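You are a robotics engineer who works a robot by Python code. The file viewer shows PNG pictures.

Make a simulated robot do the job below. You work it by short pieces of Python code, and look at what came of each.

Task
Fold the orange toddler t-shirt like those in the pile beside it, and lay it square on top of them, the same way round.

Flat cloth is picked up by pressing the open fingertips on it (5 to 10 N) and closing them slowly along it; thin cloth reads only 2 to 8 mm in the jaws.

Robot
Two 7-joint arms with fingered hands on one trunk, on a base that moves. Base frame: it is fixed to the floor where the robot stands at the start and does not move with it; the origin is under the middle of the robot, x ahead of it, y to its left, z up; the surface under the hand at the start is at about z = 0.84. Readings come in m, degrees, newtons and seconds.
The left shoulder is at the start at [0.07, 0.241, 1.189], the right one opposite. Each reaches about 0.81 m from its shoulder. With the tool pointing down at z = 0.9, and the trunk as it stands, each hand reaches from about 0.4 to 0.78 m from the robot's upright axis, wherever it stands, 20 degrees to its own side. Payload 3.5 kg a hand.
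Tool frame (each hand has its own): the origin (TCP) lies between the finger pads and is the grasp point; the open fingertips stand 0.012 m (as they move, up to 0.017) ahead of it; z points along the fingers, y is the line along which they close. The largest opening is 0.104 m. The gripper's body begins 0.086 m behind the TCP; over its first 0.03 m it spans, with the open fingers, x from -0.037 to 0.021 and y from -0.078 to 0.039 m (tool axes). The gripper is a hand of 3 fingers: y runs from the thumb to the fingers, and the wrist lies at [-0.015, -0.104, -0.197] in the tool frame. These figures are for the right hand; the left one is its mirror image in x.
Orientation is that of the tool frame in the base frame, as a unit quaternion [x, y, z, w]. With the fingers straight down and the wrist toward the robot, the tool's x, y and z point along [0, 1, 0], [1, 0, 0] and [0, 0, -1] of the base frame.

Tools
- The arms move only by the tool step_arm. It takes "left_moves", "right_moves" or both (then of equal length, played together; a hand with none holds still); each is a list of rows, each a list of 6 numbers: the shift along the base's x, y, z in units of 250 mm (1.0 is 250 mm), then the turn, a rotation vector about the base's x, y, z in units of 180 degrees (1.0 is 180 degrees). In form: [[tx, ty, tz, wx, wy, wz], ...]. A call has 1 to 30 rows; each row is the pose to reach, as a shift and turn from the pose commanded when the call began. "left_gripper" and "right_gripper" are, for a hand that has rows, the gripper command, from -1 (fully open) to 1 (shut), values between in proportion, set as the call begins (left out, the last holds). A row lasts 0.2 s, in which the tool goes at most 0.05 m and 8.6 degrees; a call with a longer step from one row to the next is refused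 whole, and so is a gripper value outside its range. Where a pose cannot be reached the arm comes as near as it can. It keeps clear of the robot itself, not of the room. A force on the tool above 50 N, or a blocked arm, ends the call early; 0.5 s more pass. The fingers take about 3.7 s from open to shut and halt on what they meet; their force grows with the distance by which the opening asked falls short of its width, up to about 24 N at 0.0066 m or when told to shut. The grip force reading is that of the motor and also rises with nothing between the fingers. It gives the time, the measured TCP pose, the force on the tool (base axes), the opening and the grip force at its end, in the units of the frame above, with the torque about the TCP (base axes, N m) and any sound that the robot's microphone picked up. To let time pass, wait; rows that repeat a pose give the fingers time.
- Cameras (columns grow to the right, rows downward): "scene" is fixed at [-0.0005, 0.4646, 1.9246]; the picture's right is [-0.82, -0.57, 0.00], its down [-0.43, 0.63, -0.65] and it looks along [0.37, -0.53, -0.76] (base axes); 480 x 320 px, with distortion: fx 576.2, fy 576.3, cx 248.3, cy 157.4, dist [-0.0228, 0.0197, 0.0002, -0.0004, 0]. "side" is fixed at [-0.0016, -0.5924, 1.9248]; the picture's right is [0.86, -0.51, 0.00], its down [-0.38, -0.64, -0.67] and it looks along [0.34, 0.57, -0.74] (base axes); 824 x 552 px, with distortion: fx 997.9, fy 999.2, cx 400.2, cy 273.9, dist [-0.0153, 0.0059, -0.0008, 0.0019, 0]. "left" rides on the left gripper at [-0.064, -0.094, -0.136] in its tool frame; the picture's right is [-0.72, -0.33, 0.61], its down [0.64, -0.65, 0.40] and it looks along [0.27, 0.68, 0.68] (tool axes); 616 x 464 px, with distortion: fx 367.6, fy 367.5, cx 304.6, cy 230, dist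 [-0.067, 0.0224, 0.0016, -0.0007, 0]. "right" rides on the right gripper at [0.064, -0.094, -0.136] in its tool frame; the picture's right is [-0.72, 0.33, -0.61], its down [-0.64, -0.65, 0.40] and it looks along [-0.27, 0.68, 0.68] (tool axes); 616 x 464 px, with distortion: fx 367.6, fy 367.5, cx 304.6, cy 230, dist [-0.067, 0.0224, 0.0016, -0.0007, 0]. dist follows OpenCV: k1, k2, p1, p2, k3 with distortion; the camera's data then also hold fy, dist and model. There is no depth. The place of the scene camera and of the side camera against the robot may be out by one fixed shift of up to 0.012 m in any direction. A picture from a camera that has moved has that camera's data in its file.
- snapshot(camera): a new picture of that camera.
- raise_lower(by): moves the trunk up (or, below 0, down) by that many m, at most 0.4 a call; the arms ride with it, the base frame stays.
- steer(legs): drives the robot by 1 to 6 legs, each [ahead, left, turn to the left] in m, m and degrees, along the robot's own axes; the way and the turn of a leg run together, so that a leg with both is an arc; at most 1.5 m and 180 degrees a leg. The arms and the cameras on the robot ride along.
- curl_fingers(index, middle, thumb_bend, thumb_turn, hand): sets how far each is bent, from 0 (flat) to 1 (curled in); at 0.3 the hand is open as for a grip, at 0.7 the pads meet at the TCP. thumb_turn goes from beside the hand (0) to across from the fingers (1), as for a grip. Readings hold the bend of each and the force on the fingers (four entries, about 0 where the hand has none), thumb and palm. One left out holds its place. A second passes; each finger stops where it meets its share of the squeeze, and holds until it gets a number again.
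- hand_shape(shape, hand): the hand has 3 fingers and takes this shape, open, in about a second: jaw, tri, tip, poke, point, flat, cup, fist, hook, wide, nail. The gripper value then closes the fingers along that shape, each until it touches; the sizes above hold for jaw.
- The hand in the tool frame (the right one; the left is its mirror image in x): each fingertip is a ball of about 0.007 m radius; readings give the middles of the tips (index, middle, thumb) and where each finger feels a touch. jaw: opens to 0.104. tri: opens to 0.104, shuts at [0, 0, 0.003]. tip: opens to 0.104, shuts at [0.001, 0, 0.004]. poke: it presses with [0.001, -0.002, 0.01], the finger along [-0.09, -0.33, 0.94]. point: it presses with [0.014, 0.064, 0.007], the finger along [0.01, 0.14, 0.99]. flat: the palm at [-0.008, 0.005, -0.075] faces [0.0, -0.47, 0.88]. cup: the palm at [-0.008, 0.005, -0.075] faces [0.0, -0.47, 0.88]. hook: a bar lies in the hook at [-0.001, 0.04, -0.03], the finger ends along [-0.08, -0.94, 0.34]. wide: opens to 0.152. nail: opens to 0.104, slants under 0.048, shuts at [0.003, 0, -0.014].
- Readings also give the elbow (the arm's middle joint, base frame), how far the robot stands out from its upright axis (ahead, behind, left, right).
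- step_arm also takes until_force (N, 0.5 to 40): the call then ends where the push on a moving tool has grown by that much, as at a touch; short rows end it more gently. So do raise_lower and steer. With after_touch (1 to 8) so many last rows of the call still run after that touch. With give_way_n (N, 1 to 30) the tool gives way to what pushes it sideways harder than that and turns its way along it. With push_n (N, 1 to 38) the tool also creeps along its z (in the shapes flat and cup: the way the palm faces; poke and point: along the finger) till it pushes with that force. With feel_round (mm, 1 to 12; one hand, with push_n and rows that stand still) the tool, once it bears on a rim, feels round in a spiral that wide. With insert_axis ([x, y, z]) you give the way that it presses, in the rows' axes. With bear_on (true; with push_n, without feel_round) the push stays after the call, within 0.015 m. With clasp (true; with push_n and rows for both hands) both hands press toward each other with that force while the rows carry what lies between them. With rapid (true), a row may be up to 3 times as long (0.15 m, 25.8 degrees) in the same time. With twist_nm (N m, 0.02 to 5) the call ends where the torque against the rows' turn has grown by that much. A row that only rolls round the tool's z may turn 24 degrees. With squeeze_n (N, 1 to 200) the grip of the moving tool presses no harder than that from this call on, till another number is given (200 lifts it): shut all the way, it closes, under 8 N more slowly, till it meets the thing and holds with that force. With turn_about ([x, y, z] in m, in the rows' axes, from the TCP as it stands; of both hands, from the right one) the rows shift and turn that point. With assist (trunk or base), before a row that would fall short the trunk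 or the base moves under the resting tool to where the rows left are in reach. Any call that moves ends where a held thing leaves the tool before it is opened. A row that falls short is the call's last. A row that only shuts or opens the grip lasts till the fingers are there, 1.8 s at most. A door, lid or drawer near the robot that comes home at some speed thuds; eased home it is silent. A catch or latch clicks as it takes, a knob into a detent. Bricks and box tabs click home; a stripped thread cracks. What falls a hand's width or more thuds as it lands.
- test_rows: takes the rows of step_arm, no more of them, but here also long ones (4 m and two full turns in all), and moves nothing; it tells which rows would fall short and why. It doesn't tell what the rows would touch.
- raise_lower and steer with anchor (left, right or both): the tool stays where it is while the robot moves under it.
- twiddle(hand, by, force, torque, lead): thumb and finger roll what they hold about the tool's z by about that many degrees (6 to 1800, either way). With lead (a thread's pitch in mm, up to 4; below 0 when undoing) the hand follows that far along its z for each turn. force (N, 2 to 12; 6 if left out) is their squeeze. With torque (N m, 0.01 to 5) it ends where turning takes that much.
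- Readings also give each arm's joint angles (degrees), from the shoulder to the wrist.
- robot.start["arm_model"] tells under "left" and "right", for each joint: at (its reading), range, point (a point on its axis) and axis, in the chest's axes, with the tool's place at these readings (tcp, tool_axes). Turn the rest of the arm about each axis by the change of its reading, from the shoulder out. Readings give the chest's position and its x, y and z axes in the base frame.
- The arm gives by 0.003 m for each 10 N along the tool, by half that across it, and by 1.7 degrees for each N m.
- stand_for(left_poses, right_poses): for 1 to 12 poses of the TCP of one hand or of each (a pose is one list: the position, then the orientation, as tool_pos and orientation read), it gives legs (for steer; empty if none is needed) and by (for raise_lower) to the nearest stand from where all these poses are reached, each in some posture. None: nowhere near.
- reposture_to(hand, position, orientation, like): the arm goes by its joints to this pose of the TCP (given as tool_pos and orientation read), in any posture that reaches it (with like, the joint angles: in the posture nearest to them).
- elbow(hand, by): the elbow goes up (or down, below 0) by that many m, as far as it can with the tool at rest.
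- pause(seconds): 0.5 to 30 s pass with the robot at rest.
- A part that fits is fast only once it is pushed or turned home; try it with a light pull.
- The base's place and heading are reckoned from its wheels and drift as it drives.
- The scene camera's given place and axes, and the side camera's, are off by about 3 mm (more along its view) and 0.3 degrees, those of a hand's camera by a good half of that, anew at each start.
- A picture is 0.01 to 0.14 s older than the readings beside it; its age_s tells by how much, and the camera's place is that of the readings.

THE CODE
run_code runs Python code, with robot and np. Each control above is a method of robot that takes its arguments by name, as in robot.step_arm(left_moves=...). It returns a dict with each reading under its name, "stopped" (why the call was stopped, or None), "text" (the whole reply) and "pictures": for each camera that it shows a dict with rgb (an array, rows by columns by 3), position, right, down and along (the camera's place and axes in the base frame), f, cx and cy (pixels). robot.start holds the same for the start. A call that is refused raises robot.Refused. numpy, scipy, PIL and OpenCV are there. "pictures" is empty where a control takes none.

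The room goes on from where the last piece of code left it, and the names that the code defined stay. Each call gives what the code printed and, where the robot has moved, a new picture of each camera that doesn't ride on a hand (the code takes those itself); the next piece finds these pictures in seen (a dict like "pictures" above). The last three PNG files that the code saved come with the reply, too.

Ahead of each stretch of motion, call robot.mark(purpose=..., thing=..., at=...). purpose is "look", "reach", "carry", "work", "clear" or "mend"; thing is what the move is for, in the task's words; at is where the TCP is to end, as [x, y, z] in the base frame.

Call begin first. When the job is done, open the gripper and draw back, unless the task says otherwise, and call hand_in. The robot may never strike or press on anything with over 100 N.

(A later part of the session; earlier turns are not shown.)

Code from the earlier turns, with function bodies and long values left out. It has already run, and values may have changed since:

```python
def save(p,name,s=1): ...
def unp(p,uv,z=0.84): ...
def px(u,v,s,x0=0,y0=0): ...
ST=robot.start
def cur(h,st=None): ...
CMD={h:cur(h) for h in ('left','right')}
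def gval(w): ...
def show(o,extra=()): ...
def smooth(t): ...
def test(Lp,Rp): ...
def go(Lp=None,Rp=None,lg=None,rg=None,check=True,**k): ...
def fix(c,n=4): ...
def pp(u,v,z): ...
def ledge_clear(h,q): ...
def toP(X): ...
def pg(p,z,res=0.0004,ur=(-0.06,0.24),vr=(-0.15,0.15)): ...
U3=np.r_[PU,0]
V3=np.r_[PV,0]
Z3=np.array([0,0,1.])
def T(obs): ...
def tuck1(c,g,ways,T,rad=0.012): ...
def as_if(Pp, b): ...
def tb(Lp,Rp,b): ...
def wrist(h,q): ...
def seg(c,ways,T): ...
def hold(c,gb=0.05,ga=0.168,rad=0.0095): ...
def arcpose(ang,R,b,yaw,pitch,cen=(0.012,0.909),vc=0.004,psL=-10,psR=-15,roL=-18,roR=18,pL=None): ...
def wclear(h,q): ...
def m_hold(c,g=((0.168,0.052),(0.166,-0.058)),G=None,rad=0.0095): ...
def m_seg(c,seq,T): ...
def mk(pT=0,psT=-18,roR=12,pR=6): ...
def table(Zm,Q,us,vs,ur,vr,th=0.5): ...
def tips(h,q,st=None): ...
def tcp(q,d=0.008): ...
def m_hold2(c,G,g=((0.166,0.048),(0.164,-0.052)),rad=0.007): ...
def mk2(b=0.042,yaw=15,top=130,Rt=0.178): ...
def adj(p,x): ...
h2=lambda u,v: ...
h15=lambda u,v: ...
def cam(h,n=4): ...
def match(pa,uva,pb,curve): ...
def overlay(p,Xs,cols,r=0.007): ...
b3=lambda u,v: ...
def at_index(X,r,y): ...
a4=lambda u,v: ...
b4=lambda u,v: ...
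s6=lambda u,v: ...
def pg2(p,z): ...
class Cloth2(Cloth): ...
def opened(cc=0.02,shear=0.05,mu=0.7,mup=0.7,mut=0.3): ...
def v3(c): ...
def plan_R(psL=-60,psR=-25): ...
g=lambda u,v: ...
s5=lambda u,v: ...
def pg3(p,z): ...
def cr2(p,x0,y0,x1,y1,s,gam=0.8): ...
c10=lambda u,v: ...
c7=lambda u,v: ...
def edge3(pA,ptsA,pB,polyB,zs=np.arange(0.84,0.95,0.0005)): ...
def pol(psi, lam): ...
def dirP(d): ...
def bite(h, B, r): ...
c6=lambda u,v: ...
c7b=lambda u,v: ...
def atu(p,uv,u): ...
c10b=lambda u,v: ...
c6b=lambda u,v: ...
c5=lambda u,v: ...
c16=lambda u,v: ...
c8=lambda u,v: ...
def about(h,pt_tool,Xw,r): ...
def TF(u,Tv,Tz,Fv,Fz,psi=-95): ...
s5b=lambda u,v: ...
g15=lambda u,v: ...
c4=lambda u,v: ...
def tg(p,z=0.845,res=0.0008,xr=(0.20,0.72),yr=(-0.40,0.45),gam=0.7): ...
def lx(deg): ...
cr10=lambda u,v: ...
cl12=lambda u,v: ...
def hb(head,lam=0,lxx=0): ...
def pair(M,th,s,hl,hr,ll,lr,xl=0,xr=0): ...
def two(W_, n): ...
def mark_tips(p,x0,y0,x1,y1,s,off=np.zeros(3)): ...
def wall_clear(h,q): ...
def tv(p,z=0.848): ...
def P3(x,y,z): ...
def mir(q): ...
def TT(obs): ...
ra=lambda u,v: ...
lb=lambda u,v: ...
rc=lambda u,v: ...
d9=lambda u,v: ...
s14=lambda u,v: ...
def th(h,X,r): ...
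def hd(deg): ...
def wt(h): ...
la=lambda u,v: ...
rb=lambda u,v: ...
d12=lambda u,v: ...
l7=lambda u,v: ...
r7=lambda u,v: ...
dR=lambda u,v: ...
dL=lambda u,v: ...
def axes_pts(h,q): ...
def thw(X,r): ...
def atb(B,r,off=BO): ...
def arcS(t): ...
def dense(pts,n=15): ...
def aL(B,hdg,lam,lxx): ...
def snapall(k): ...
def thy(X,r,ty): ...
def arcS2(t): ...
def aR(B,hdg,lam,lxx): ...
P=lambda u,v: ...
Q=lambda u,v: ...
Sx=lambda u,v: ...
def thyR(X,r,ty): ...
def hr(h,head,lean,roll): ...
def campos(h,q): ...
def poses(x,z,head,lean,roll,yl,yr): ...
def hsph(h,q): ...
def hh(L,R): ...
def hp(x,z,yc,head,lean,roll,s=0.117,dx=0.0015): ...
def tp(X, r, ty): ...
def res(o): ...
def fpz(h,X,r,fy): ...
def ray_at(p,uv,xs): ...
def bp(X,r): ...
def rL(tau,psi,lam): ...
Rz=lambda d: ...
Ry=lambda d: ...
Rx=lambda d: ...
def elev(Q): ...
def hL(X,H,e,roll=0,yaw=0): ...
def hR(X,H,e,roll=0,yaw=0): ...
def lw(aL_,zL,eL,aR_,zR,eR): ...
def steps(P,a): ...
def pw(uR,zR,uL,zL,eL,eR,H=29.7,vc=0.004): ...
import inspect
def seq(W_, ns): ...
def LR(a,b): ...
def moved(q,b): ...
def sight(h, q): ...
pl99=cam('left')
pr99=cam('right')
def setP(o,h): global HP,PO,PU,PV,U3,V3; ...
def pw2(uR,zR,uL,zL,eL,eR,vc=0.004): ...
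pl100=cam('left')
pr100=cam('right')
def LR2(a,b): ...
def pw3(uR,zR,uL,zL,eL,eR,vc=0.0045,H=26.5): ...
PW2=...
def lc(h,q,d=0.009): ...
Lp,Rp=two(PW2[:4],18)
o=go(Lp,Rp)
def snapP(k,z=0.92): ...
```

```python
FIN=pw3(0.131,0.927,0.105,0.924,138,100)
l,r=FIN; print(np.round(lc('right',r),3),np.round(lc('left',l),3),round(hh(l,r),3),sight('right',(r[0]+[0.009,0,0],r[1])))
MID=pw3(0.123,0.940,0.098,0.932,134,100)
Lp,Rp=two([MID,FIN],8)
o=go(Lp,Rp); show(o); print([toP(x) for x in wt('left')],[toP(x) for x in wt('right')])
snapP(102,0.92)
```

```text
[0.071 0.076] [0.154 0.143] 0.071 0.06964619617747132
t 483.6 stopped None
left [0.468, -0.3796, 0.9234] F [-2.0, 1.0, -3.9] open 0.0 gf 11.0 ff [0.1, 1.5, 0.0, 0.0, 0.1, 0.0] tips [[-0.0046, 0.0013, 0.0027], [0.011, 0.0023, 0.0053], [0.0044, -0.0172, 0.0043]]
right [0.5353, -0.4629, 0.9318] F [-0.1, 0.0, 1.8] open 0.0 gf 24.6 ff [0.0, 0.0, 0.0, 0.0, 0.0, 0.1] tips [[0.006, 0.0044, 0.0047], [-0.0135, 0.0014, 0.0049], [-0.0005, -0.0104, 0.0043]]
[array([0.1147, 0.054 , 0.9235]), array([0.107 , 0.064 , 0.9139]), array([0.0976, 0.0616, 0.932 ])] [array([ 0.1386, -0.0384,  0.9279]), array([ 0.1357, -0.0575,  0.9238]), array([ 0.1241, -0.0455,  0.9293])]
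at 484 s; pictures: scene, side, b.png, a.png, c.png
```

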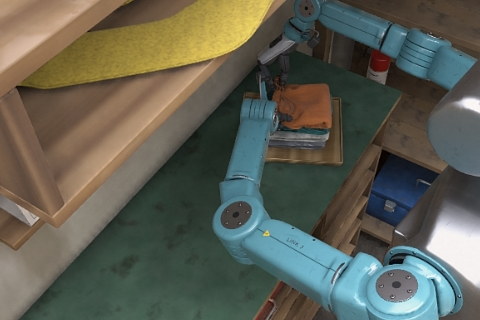

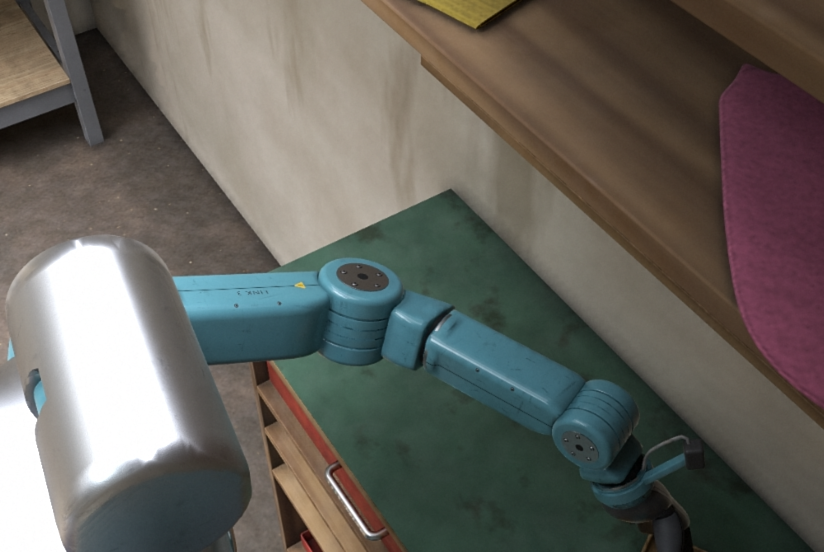

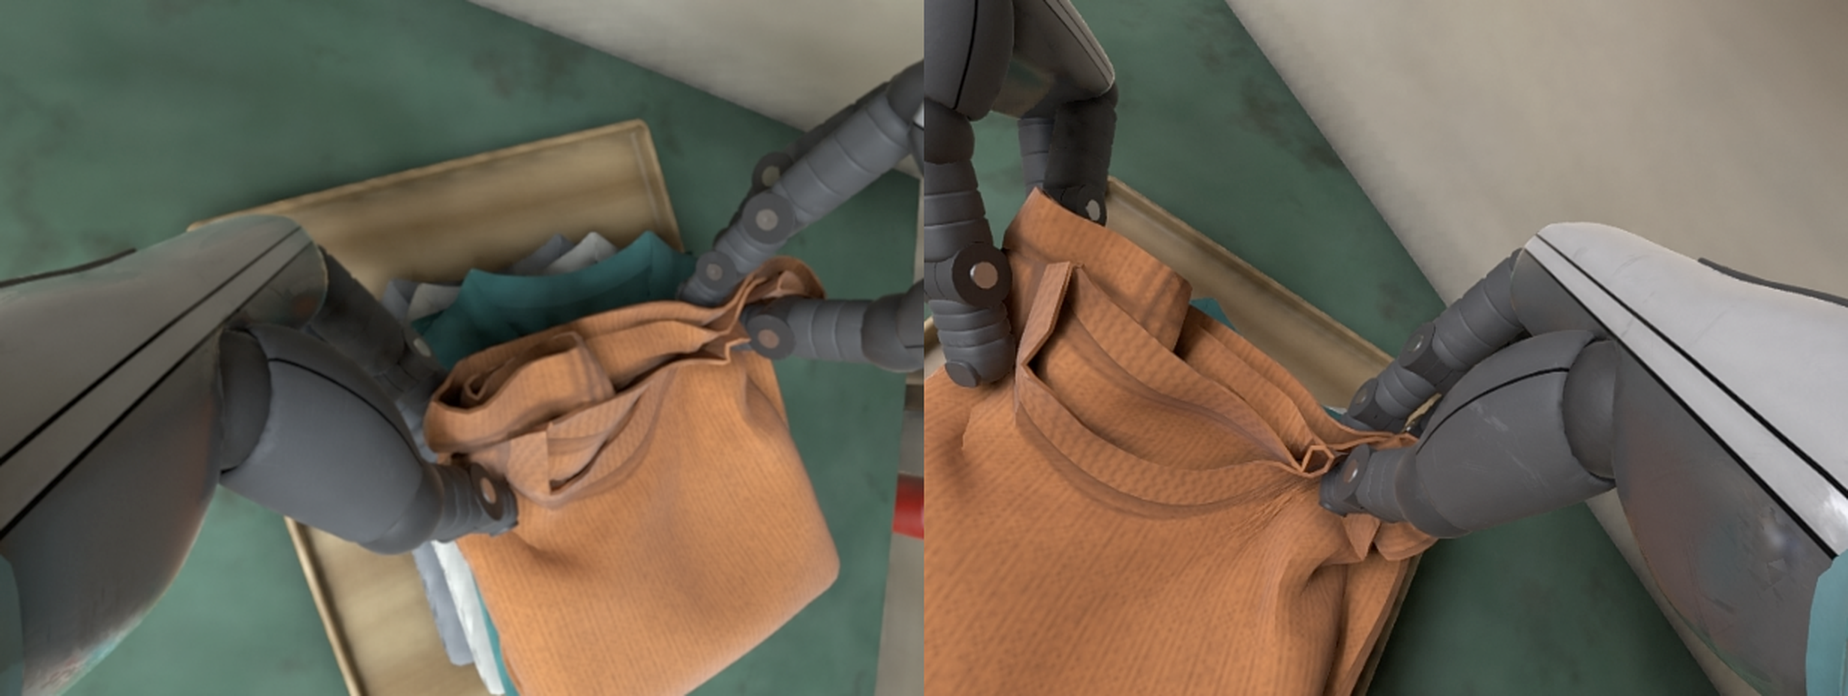

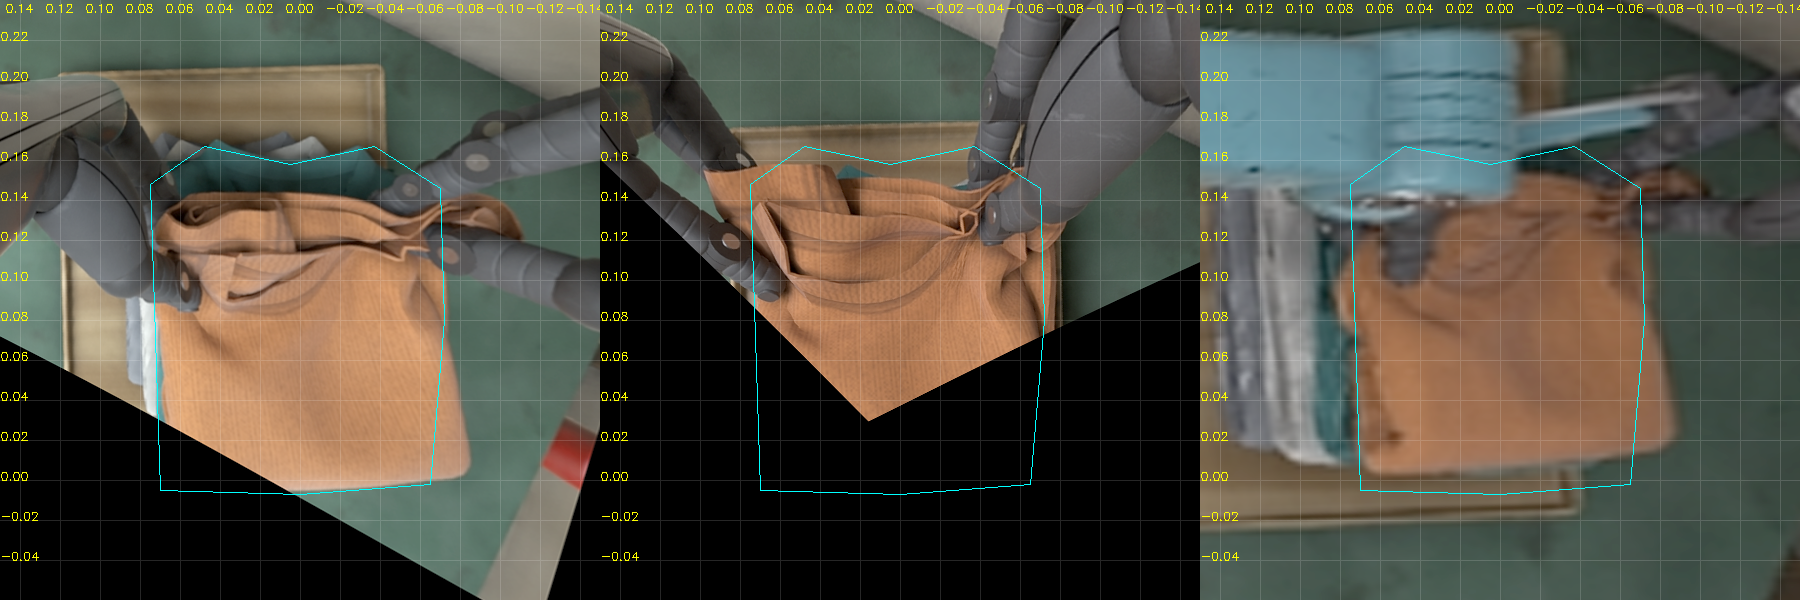

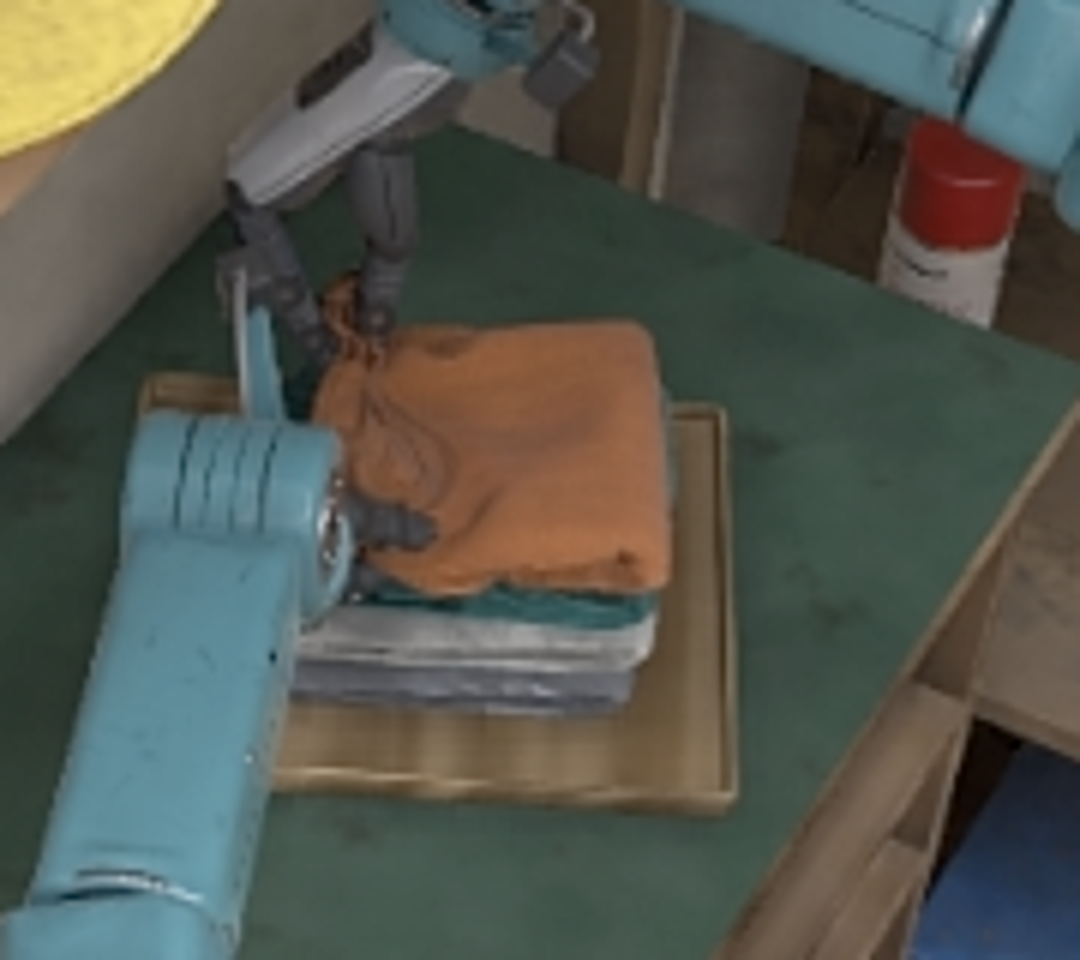

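```python
save(cr2(pl102,260,140,580,400,5,0.85),'a.png'); save(cr2(pr102,20,100,370,400,5,0.85),'b.png')
print(ST['text'])
```

```text
clock: 483.6
left_tool_pos: [0.468, -0.3796, 0.9234]
left_orientation: [0.357, 0.776, -0.513, 0.08]
left_contact_force: [-2.0, 1.0, -3.9]
left_moment: [-0.5, -0.27, 0.11]
left_opening: 0.0
left_gripper_force: 11.0
left_shape: jaw
left_bend: [0.71, 0.71, 0.7, 1.0]
left_finger forces: [0.1, 1.5, 0.0, 0.0, 0.1, 0.0]
left_fingertips: [[-0.0046, 0.0013, 0.0027], [0.011, 0.0023, 0.0053], [0.0044, -0.0172, 0.0043]]
left_touch: [-, [0.0087, 0.02, 0.0003], -]
left_joint angles: [78.0, 4.6, -78.2, 65.9, 70.7, -55.2, 117.6]
left_elbow: [0.305, 0.019, 1.091]
right_tool_pos: [0.5353, -0.4629, 0.9318]
right_orientation: [0.504, 0.852, -0.016, -0.142]
right_contact_force: [-0.1, 0.0, 1.8]
right_moment: [-0.05, 0.05, -0.02]
right_opening: 0.0
right_gripper_force: 24.6
right_shape: jaw
right_bend: [0.7, 0.71, 0.7, 1.0]
right_finger forces: [0.0, 0.0, 0.0, 0.0, 0.0, 0.1]
right_fingertips: [[0.006, 0.0044, 0.0047], [-0.0135, 0.0014, 0.0049], [-0.0005, -0.0104, 0.0043]]
right_joint angles: [82.7, 21.3, -56.9, 37.6, 82.4, -75.0, -23.6]
right_elbow: [0.224, -0.54, 1.128]
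left joints allow a turn about the tool's z of: [110.0, -40.0]
right joints allow a turn about the tool's z of: [90.0, -10.0]
trunk travel left (down, up): [-0.285, 0.469]
robot x, y, heading: [-0.0811, -0.1677, -8.0]
stands out: [0.72, 0.24, 0.31, 0.4]
chest position: [-0.0312, -0.1731, 1.1918]
chest axes: [[0.9809, -0.1366, -0.1388], [0.1379, 0.9904, -0.0001], [0.1374, -0.019, 0.9903]]
at 484 s; pictures: a.png, b.png
```

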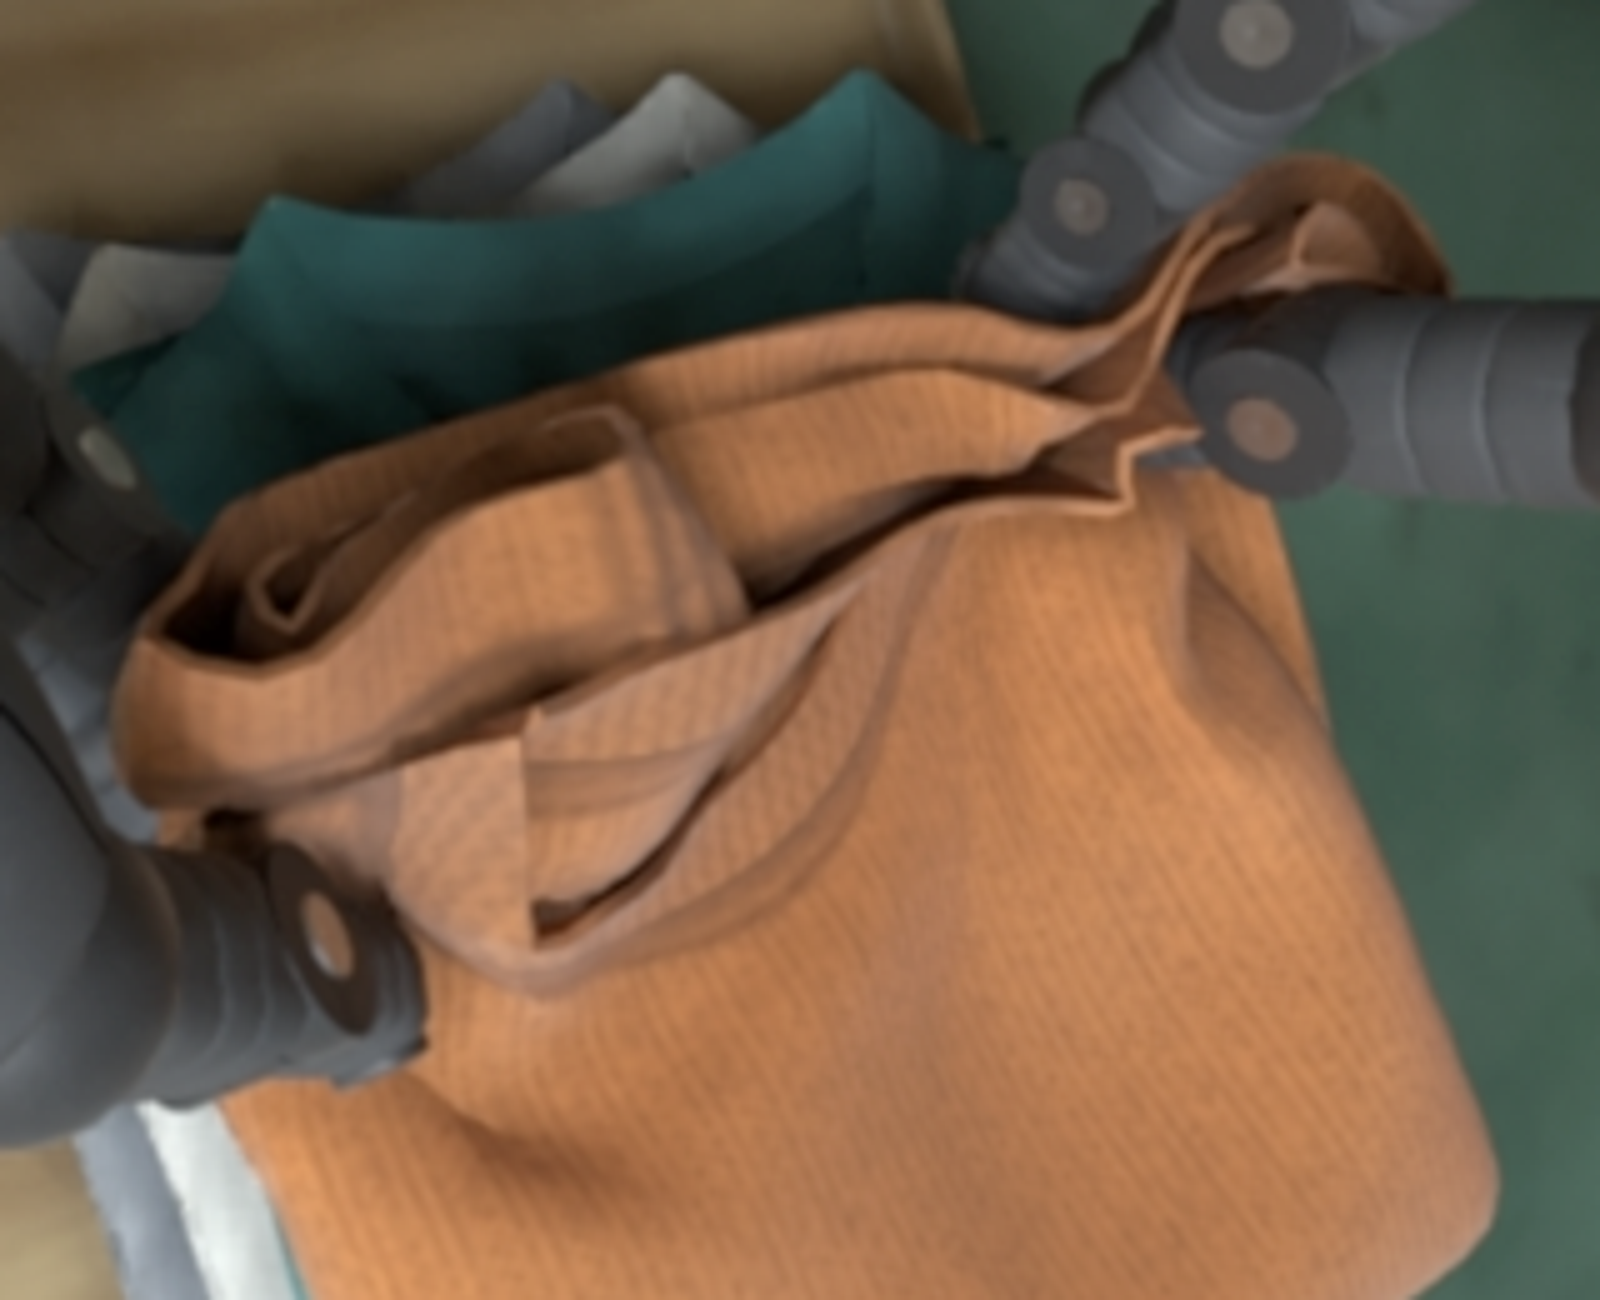

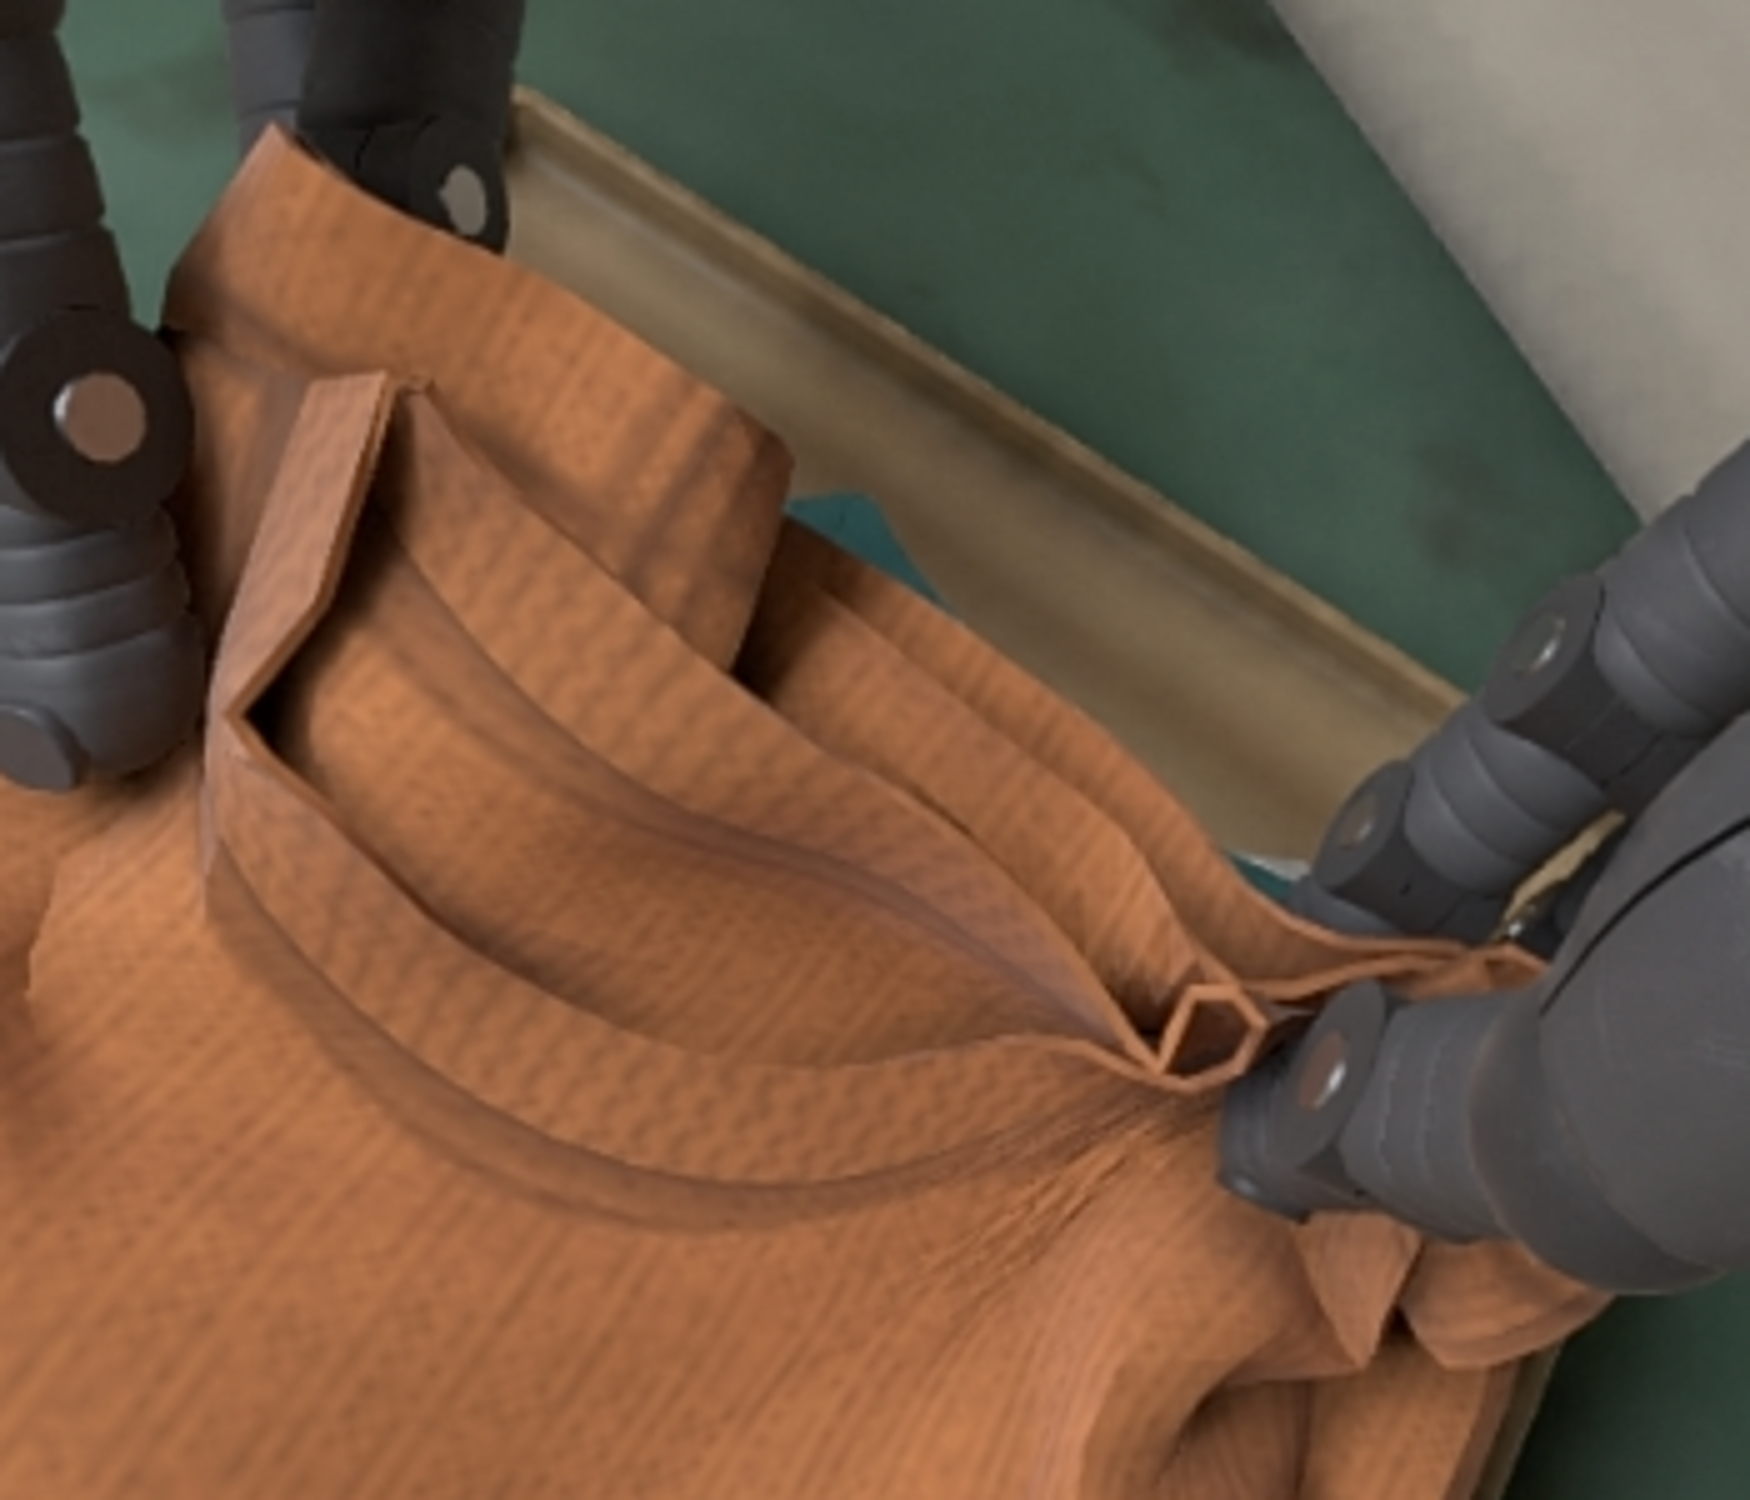

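```python
def LR(a,b): return T([(pl102,px(*a,5,260,140)),(pr102,px(*b,5,20,100))])
for n,a,b in [('L collar tip',(522,738),(385,375)),('L back tip',(540,708),(420,385)),('R collar tip',(1200,432),(1265,1025)),('neck corner',(535,945),(232,715)),('flap end',(625,455),(740,410)),('hem L fold',(148,635),(275,125)),('hem R',(1310,160),(1510,945)),('hem in mid',(945,368),(1125,825)),('teal L tip',(278,197),(868,492)),('R side',(1452,290),(1615,1300))]:
    print(n,*LR(a,b))
for z in (0.895,):
    print('teal tips',toP(unp(pl102,px(278,197,5,260,140),z)[0]),toP(unp(pl102,px(865,68,5,260,140),z)[0]))
print('white',toP(unp(pl102,px(110,245,5,260,140),0.876)[0]),toP(unp(pl102,px(675,72,5,260,140),0.876)[0]))
print('grey',toP(unp(pl102,px(5,235,5,260,140),0.857)[0]),toP(unp(pl102,px(565,80,5,260,140),0.857)[0]))
for h in ('left','right'):
    r=cur(h)[1]; print(h,'x,y,z in uvz',[np.round([a@U3,a@V3,a[2]],2) for a in r.apply(np.eye(3))])
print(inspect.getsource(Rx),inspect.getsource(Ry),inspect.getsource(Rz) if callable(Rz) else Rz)
```

```text
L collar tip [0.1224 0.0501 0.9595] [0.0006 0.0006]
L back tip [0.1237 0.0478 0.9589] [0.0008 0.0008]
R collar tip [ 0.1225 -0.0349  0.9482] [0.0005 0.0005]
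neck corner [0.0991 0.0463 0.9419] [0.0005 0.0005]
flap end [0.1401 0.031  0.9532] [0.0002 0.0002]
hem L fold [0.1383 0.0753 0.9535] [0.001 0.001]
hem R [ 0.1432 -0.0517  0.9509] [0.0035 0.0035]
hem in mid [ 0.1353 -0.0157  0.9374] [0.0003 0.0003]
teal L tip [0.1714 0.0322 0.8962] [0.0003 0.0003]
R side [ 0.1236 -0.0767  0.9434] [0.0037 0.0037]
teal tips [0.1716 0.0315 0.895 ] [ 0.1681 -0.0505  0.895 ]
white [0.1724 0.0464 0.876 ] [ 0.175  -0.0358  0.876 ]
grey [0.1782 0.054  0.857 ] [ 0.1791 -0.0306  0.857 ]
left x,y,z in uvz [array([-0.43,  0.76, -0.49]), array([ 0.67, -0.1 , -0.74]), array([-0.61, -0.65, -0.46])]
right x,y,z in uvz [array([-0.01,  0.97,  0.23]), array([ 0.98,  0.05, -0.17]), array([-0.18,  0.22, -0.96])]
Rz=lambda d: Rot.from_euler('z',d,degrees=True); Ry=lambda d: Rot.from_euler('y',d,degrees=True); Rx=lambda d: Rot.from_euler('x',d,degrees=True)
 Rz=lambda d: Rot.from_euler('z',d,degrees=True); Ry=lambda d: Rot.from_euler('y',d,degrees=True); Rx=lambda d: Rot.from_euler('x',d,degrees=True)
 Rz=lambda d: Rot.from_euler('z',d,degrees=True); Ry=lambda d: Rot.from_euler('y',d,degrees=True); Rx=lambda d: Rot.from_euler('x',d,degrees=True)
at 484 s; pictures: none, as the robot has not moved
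```

```python
F2=(hL(pp(0.111,0.048,0.928),24.5,130),hR(pp(0.130,-0.056,0.927),24.5,99))
l,r=F2; print(np.round(lc('right',r),3),round(hh(l,r),3),sight('right',(r[0]+[0.009,0,0],r[1])))
M2=(hL(pp(0.106,0.056,0.928),26,133),hR(pp(0.131,-0.048,0.928),26,100))
Lp,Rp=two([M2,F2],6)
o=go(Lp,Rp); show(o); print([toP(x) for x in wt('left')],[toP(x) for x in wt('right')])
snapP(103,0.92)
```

```text
[0.07  0.079] 0.068 0.07282489844869025
t 485.4 stopped None
left [0.478, -0.3863, 0.9279] F [-1.6, 0.8, -3.9] open 0.0 gf 15.9 ff [0.0, 0.1, 0.0, 0.0, 0.0, 0.1] tips [[-0.0056, 0.0016, 0.0034], [0.0099, 0.0029, 0.0047], [0.0023, -0.016, 0.0049]]
right [0.5381, -0.4714, 0.9317] F [-0.1, 1.3, 1.9] open 0.0 gf 24.0 ff [0.1, 0.0, 0.0, 0.1, 0.0, 0.0] tips [[0.006, 0.0044, 0.0047], [-0.0135, 0.0014, 0.0049], [-0.0005, -0.0104, 0.0043]]
[array([0.1205, 0.0421, 0.9281]), array([0.1156, 0.0531, 0.9181]), array([0.1037, 0.0495, 0.9342])] [array([ 0.1375, -0.0475,  0.9279]), array([ 0.134 , -0.0663,  0.9237]), array([ 0.1227, -0.054 ,  0.9291])]
at 486 s; pictures: scene, side, b.png, a.png, c.png
```

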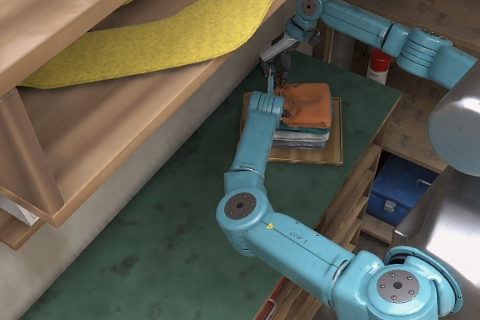

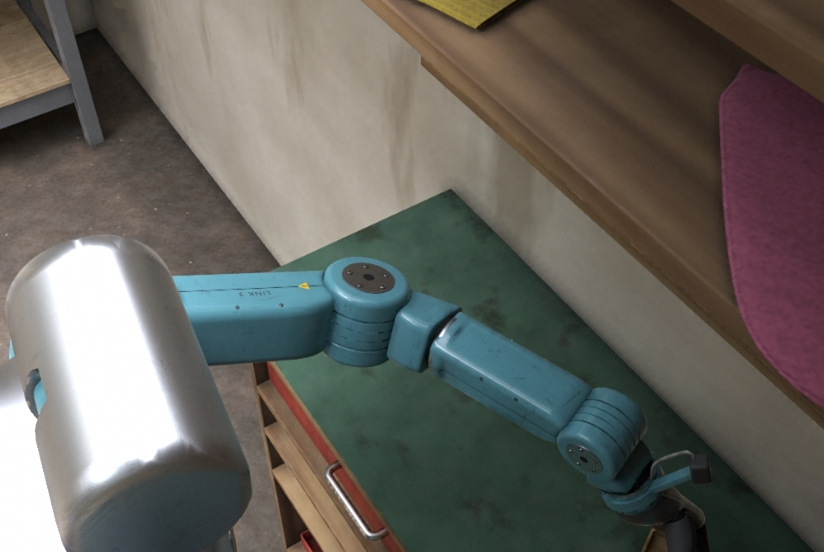

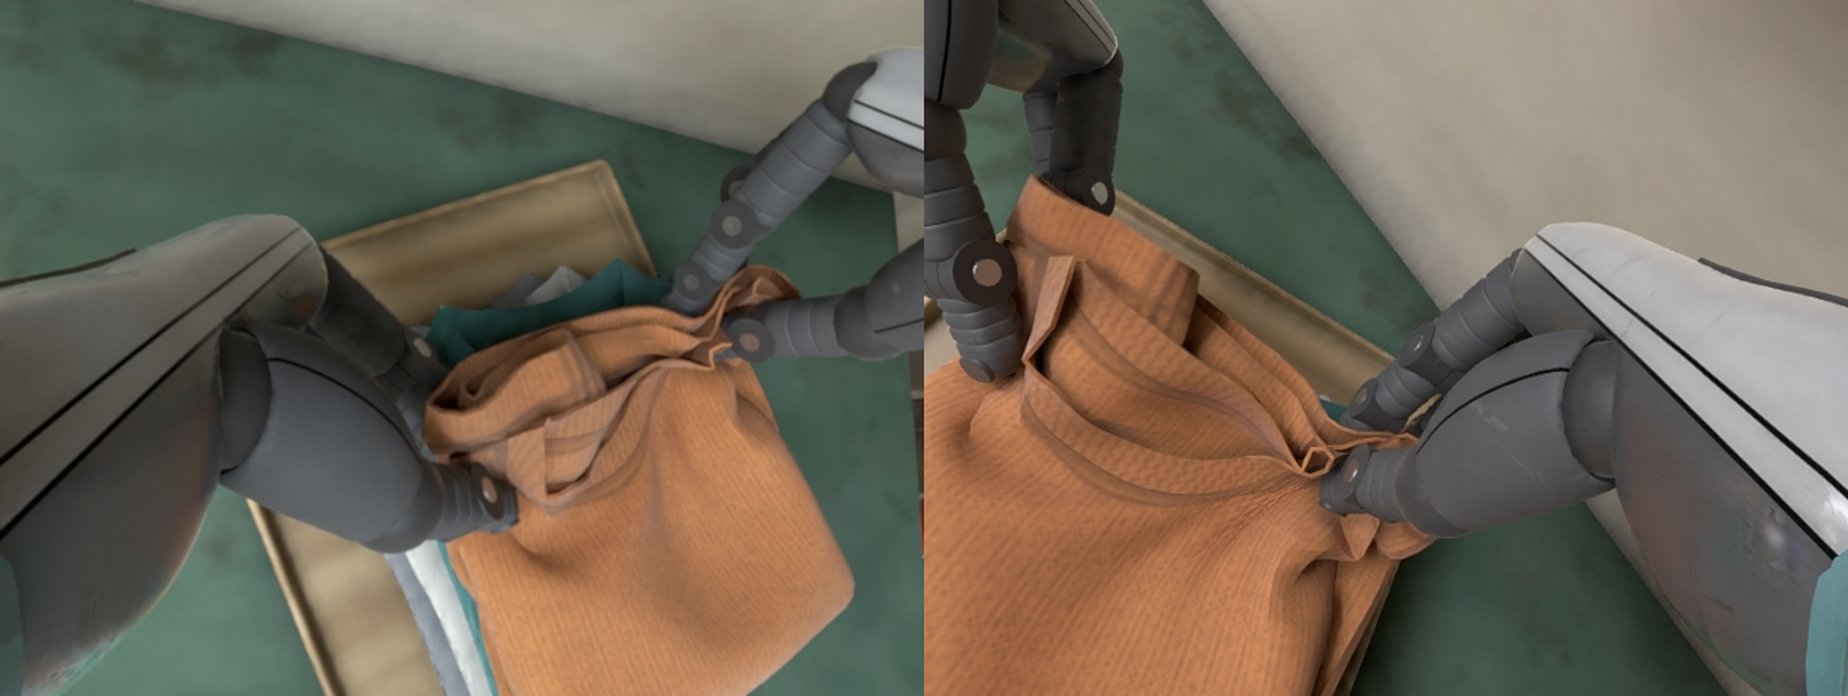

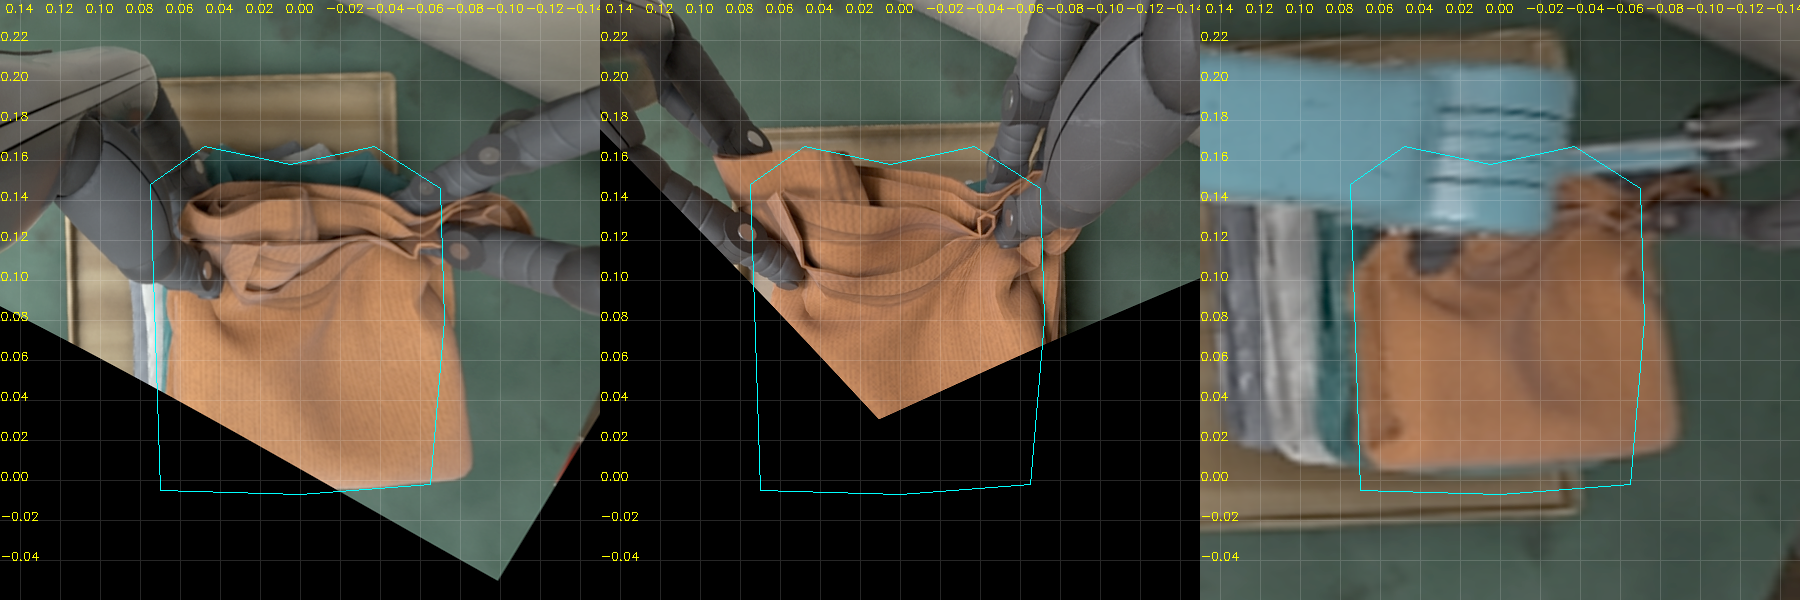

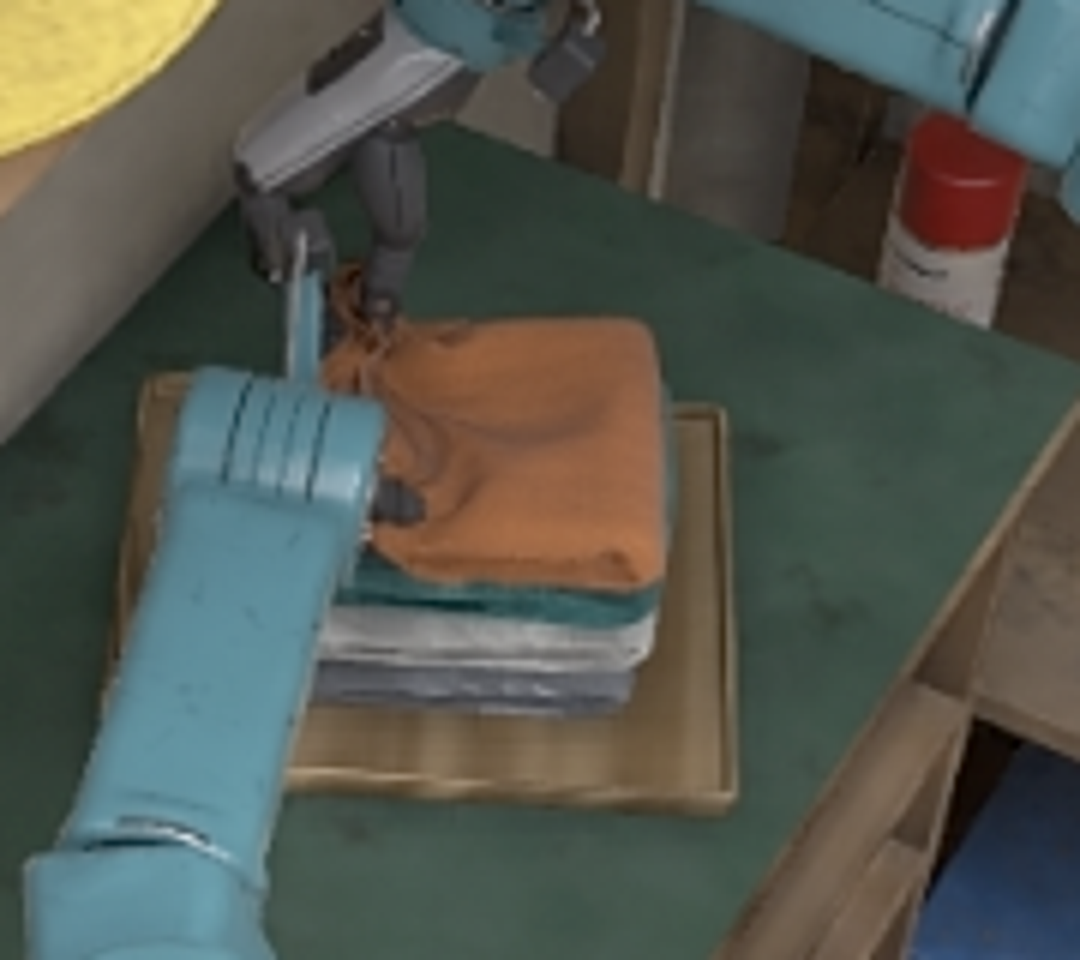

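```python
def oriL(e,H=24.5): return hL(np.zeros(3),H,e)[1]
def oriR(e,H=24.5): return hR(np.zeros(3),H,e)[1]
def thp(X,r,t): return (np.asarray(X)-r.apply(t),r)
tL0=np.array(ST['left_fingertips'][2]); tR0=np.array(ST['right_fingertips'][2])
XL0=CMD['left'][0]+CMD['left'][1].apply(tL0); XR0=CMD['right'][0]+CMD['right'][1].apply(tR0)
N=12; WL,WR=0.058,0.048
eLs=[123,116,110,106,103,101,99.5,98,97,96,95.5,95]
Lp=[];Rp=[]
for i in range(1,N+1):
    s=i/N
    wl=min(WL,max(0,0.0056*i-0.003)); wr=min(WR,max(0,0.0056*i-0.003))
    tl=np.array([tL0[0]*(1-s),min(tL0[1],-(0.008+wl/2)),0.004]); tr=np.array([0,min(tR0[1],-(0.008+wr/2)),0.004])
    Lp.append(thp(XL0+U3*0.002*s-Z3*0.006*smooth(s),oriL(eLs[i-1]),tl))
    Rp.append(thp(XR0+U3*0.001*s-Z3*0.002*smooth(s),oriR(99-15*min(1,i/10)),tr))
    if i%2==0:
        l,r=Lp[-1],Rp[-1]
        print(i,toP(l[0]+l[1].apply([0.011,0.007+wl/2,0.004])),toP(r[0]+r[1].apply([-0.011,0.007+wr/2,0.004])),np.round(lc('right',r),3),round(hh(l,r),3))
print(steps(Lp,CMD['left']),steps(Rp,CMD['right']),res(test(Lp,Rp)))
```

```text
2 [0.1261 0.0528 0.9164] [ 0.1458 -0.0652  0.9237] [0.07  0.088] 0.067
4 [0.136  0.052  0.9171] [ 0.1574 -0.0651  0.9239] [0.07  0.094] 0.067
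6 [0.1485 0.0507 0.9161] [ 0.169  -0.065   0.9253] [0.07  0.099] 0.066
8 [0.1605 0.0494 0.9152] [ 0.1804 -0.0649  0.9278] [0.07  0.104] 0.066
10 [0.1724 0.0481 0.9146] [ 0.1866 -0.0648  0.9311] [0.071 0.112] 0.065
12 [0.1779 0.0477 0.9147] [ 0.1868 -0.0648  0.9309] [0.071 0.112] 0.065
(np.float64(0.003), np.float64(7.0)) (np.float64(0.003), np.float64(1.5)) ['ok', 'ok']
at 486 s; pictures: scene, side
```

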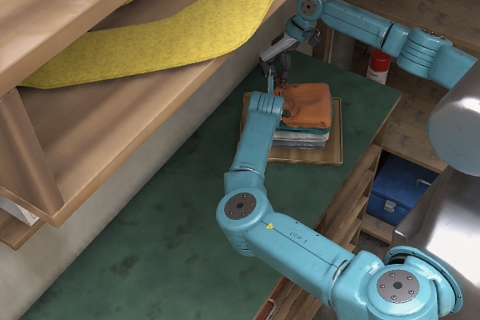

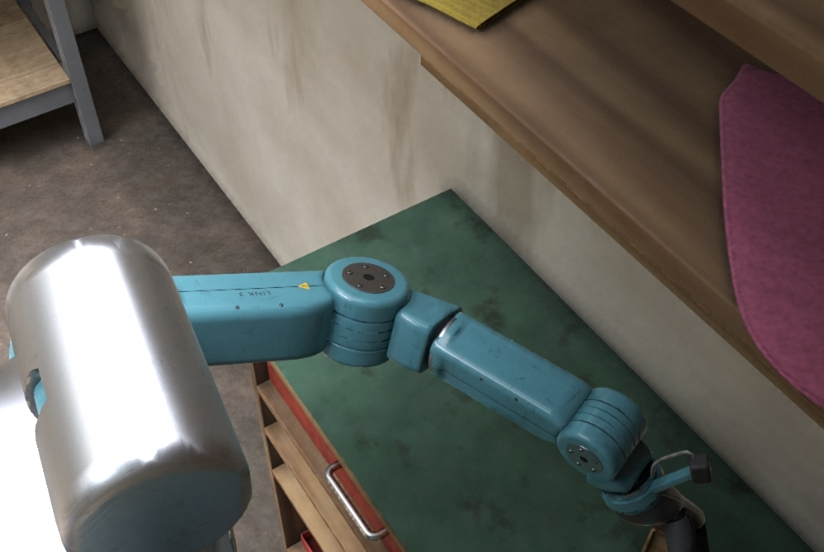

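```python
eLs=[123,115,108,103,99,96,94,92,90,89,88,88]
Lp=[]
for i in range(1,N+1):
    s=i/N; wl=min(WL,max(0,0.0056*i-0.003))
    tl=np.array([tL0[0]*(1-s),min(tL0[1],-(0.008+wl/2)),0.004])
    Lp.append(thp(XL0+U3*0.002*s-Z3*0.006*smooth(s),oriL(eLs[i-1]),tl))
print([toP(Lp[i][0]+Lp[i][1].apply([0.011,0.007+min(WL,0.0056*(i+1)-0.003)/2,0.004]))[2] for i in range(N)],steps(Lp,CMD['left']))
robot.mark(purpose='clear',thing='folded orange t-shirt',at=[float(x) for x in Rp[-1][0]])
o=go(Lp,Rp,gval(WL),gval(WR)); show(o); print([toP(x) for x in wt('left')],[toP(x) for x in wt('right')])
snapP(104,0.92)
```

```text
[np.float64(0.9158), np.float64(0.9168), np.float64(0.9182), np.float64(0.9188), np.float64(0.9194), np.float64(0.92), np.float64(0.9204), np.float64(0.9211), np.float64(0.9224), np.float64(0.9229), np.float64(0.9239), np.float64(0.9236)] (np.float64(0.003), np.float64(8.0))
t 488.8 stopped None
left [0.4991, -0.377, 0.9331] F [-1.0, 0.0, -1.8] open 0.0382 gf 0.4 ff [0.0, 0.0, 0.1, 0.1, 0.0, 0.1] tips [[-0.0062, 0.028, 0.004], [0.0112, 0.0301, 0.0032], [-0.0001, -0.0239, 0.0033]]
right [0.5577, -0.462, 0.9341] F [-0.1, 0.3, 0.6] open 0.0485 gf 0.0 ff [0.0, 0.1, 0.0, 0.0, 0.0, 0.0] tips [[0.0059, 0.0325, 0.004], [-0.0107, 0.0311, 0.004], [-0.0005, -0.0337, 0.0034]]
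[array([0.169 , 0.0362, 0.9351]), array([0.1733, 0.0494, 0.9244]), array([0.1185, 0.0485, 0.9298])] [array([ 0.1879, -0.0481,  0.9348]), array([ 0.1871, -0.0644,  0.9312]), array([ 0.1223, -0.0551,  0.9272])]
at 489 s; pictures: scene, side, b.png, a.png, c.png
```

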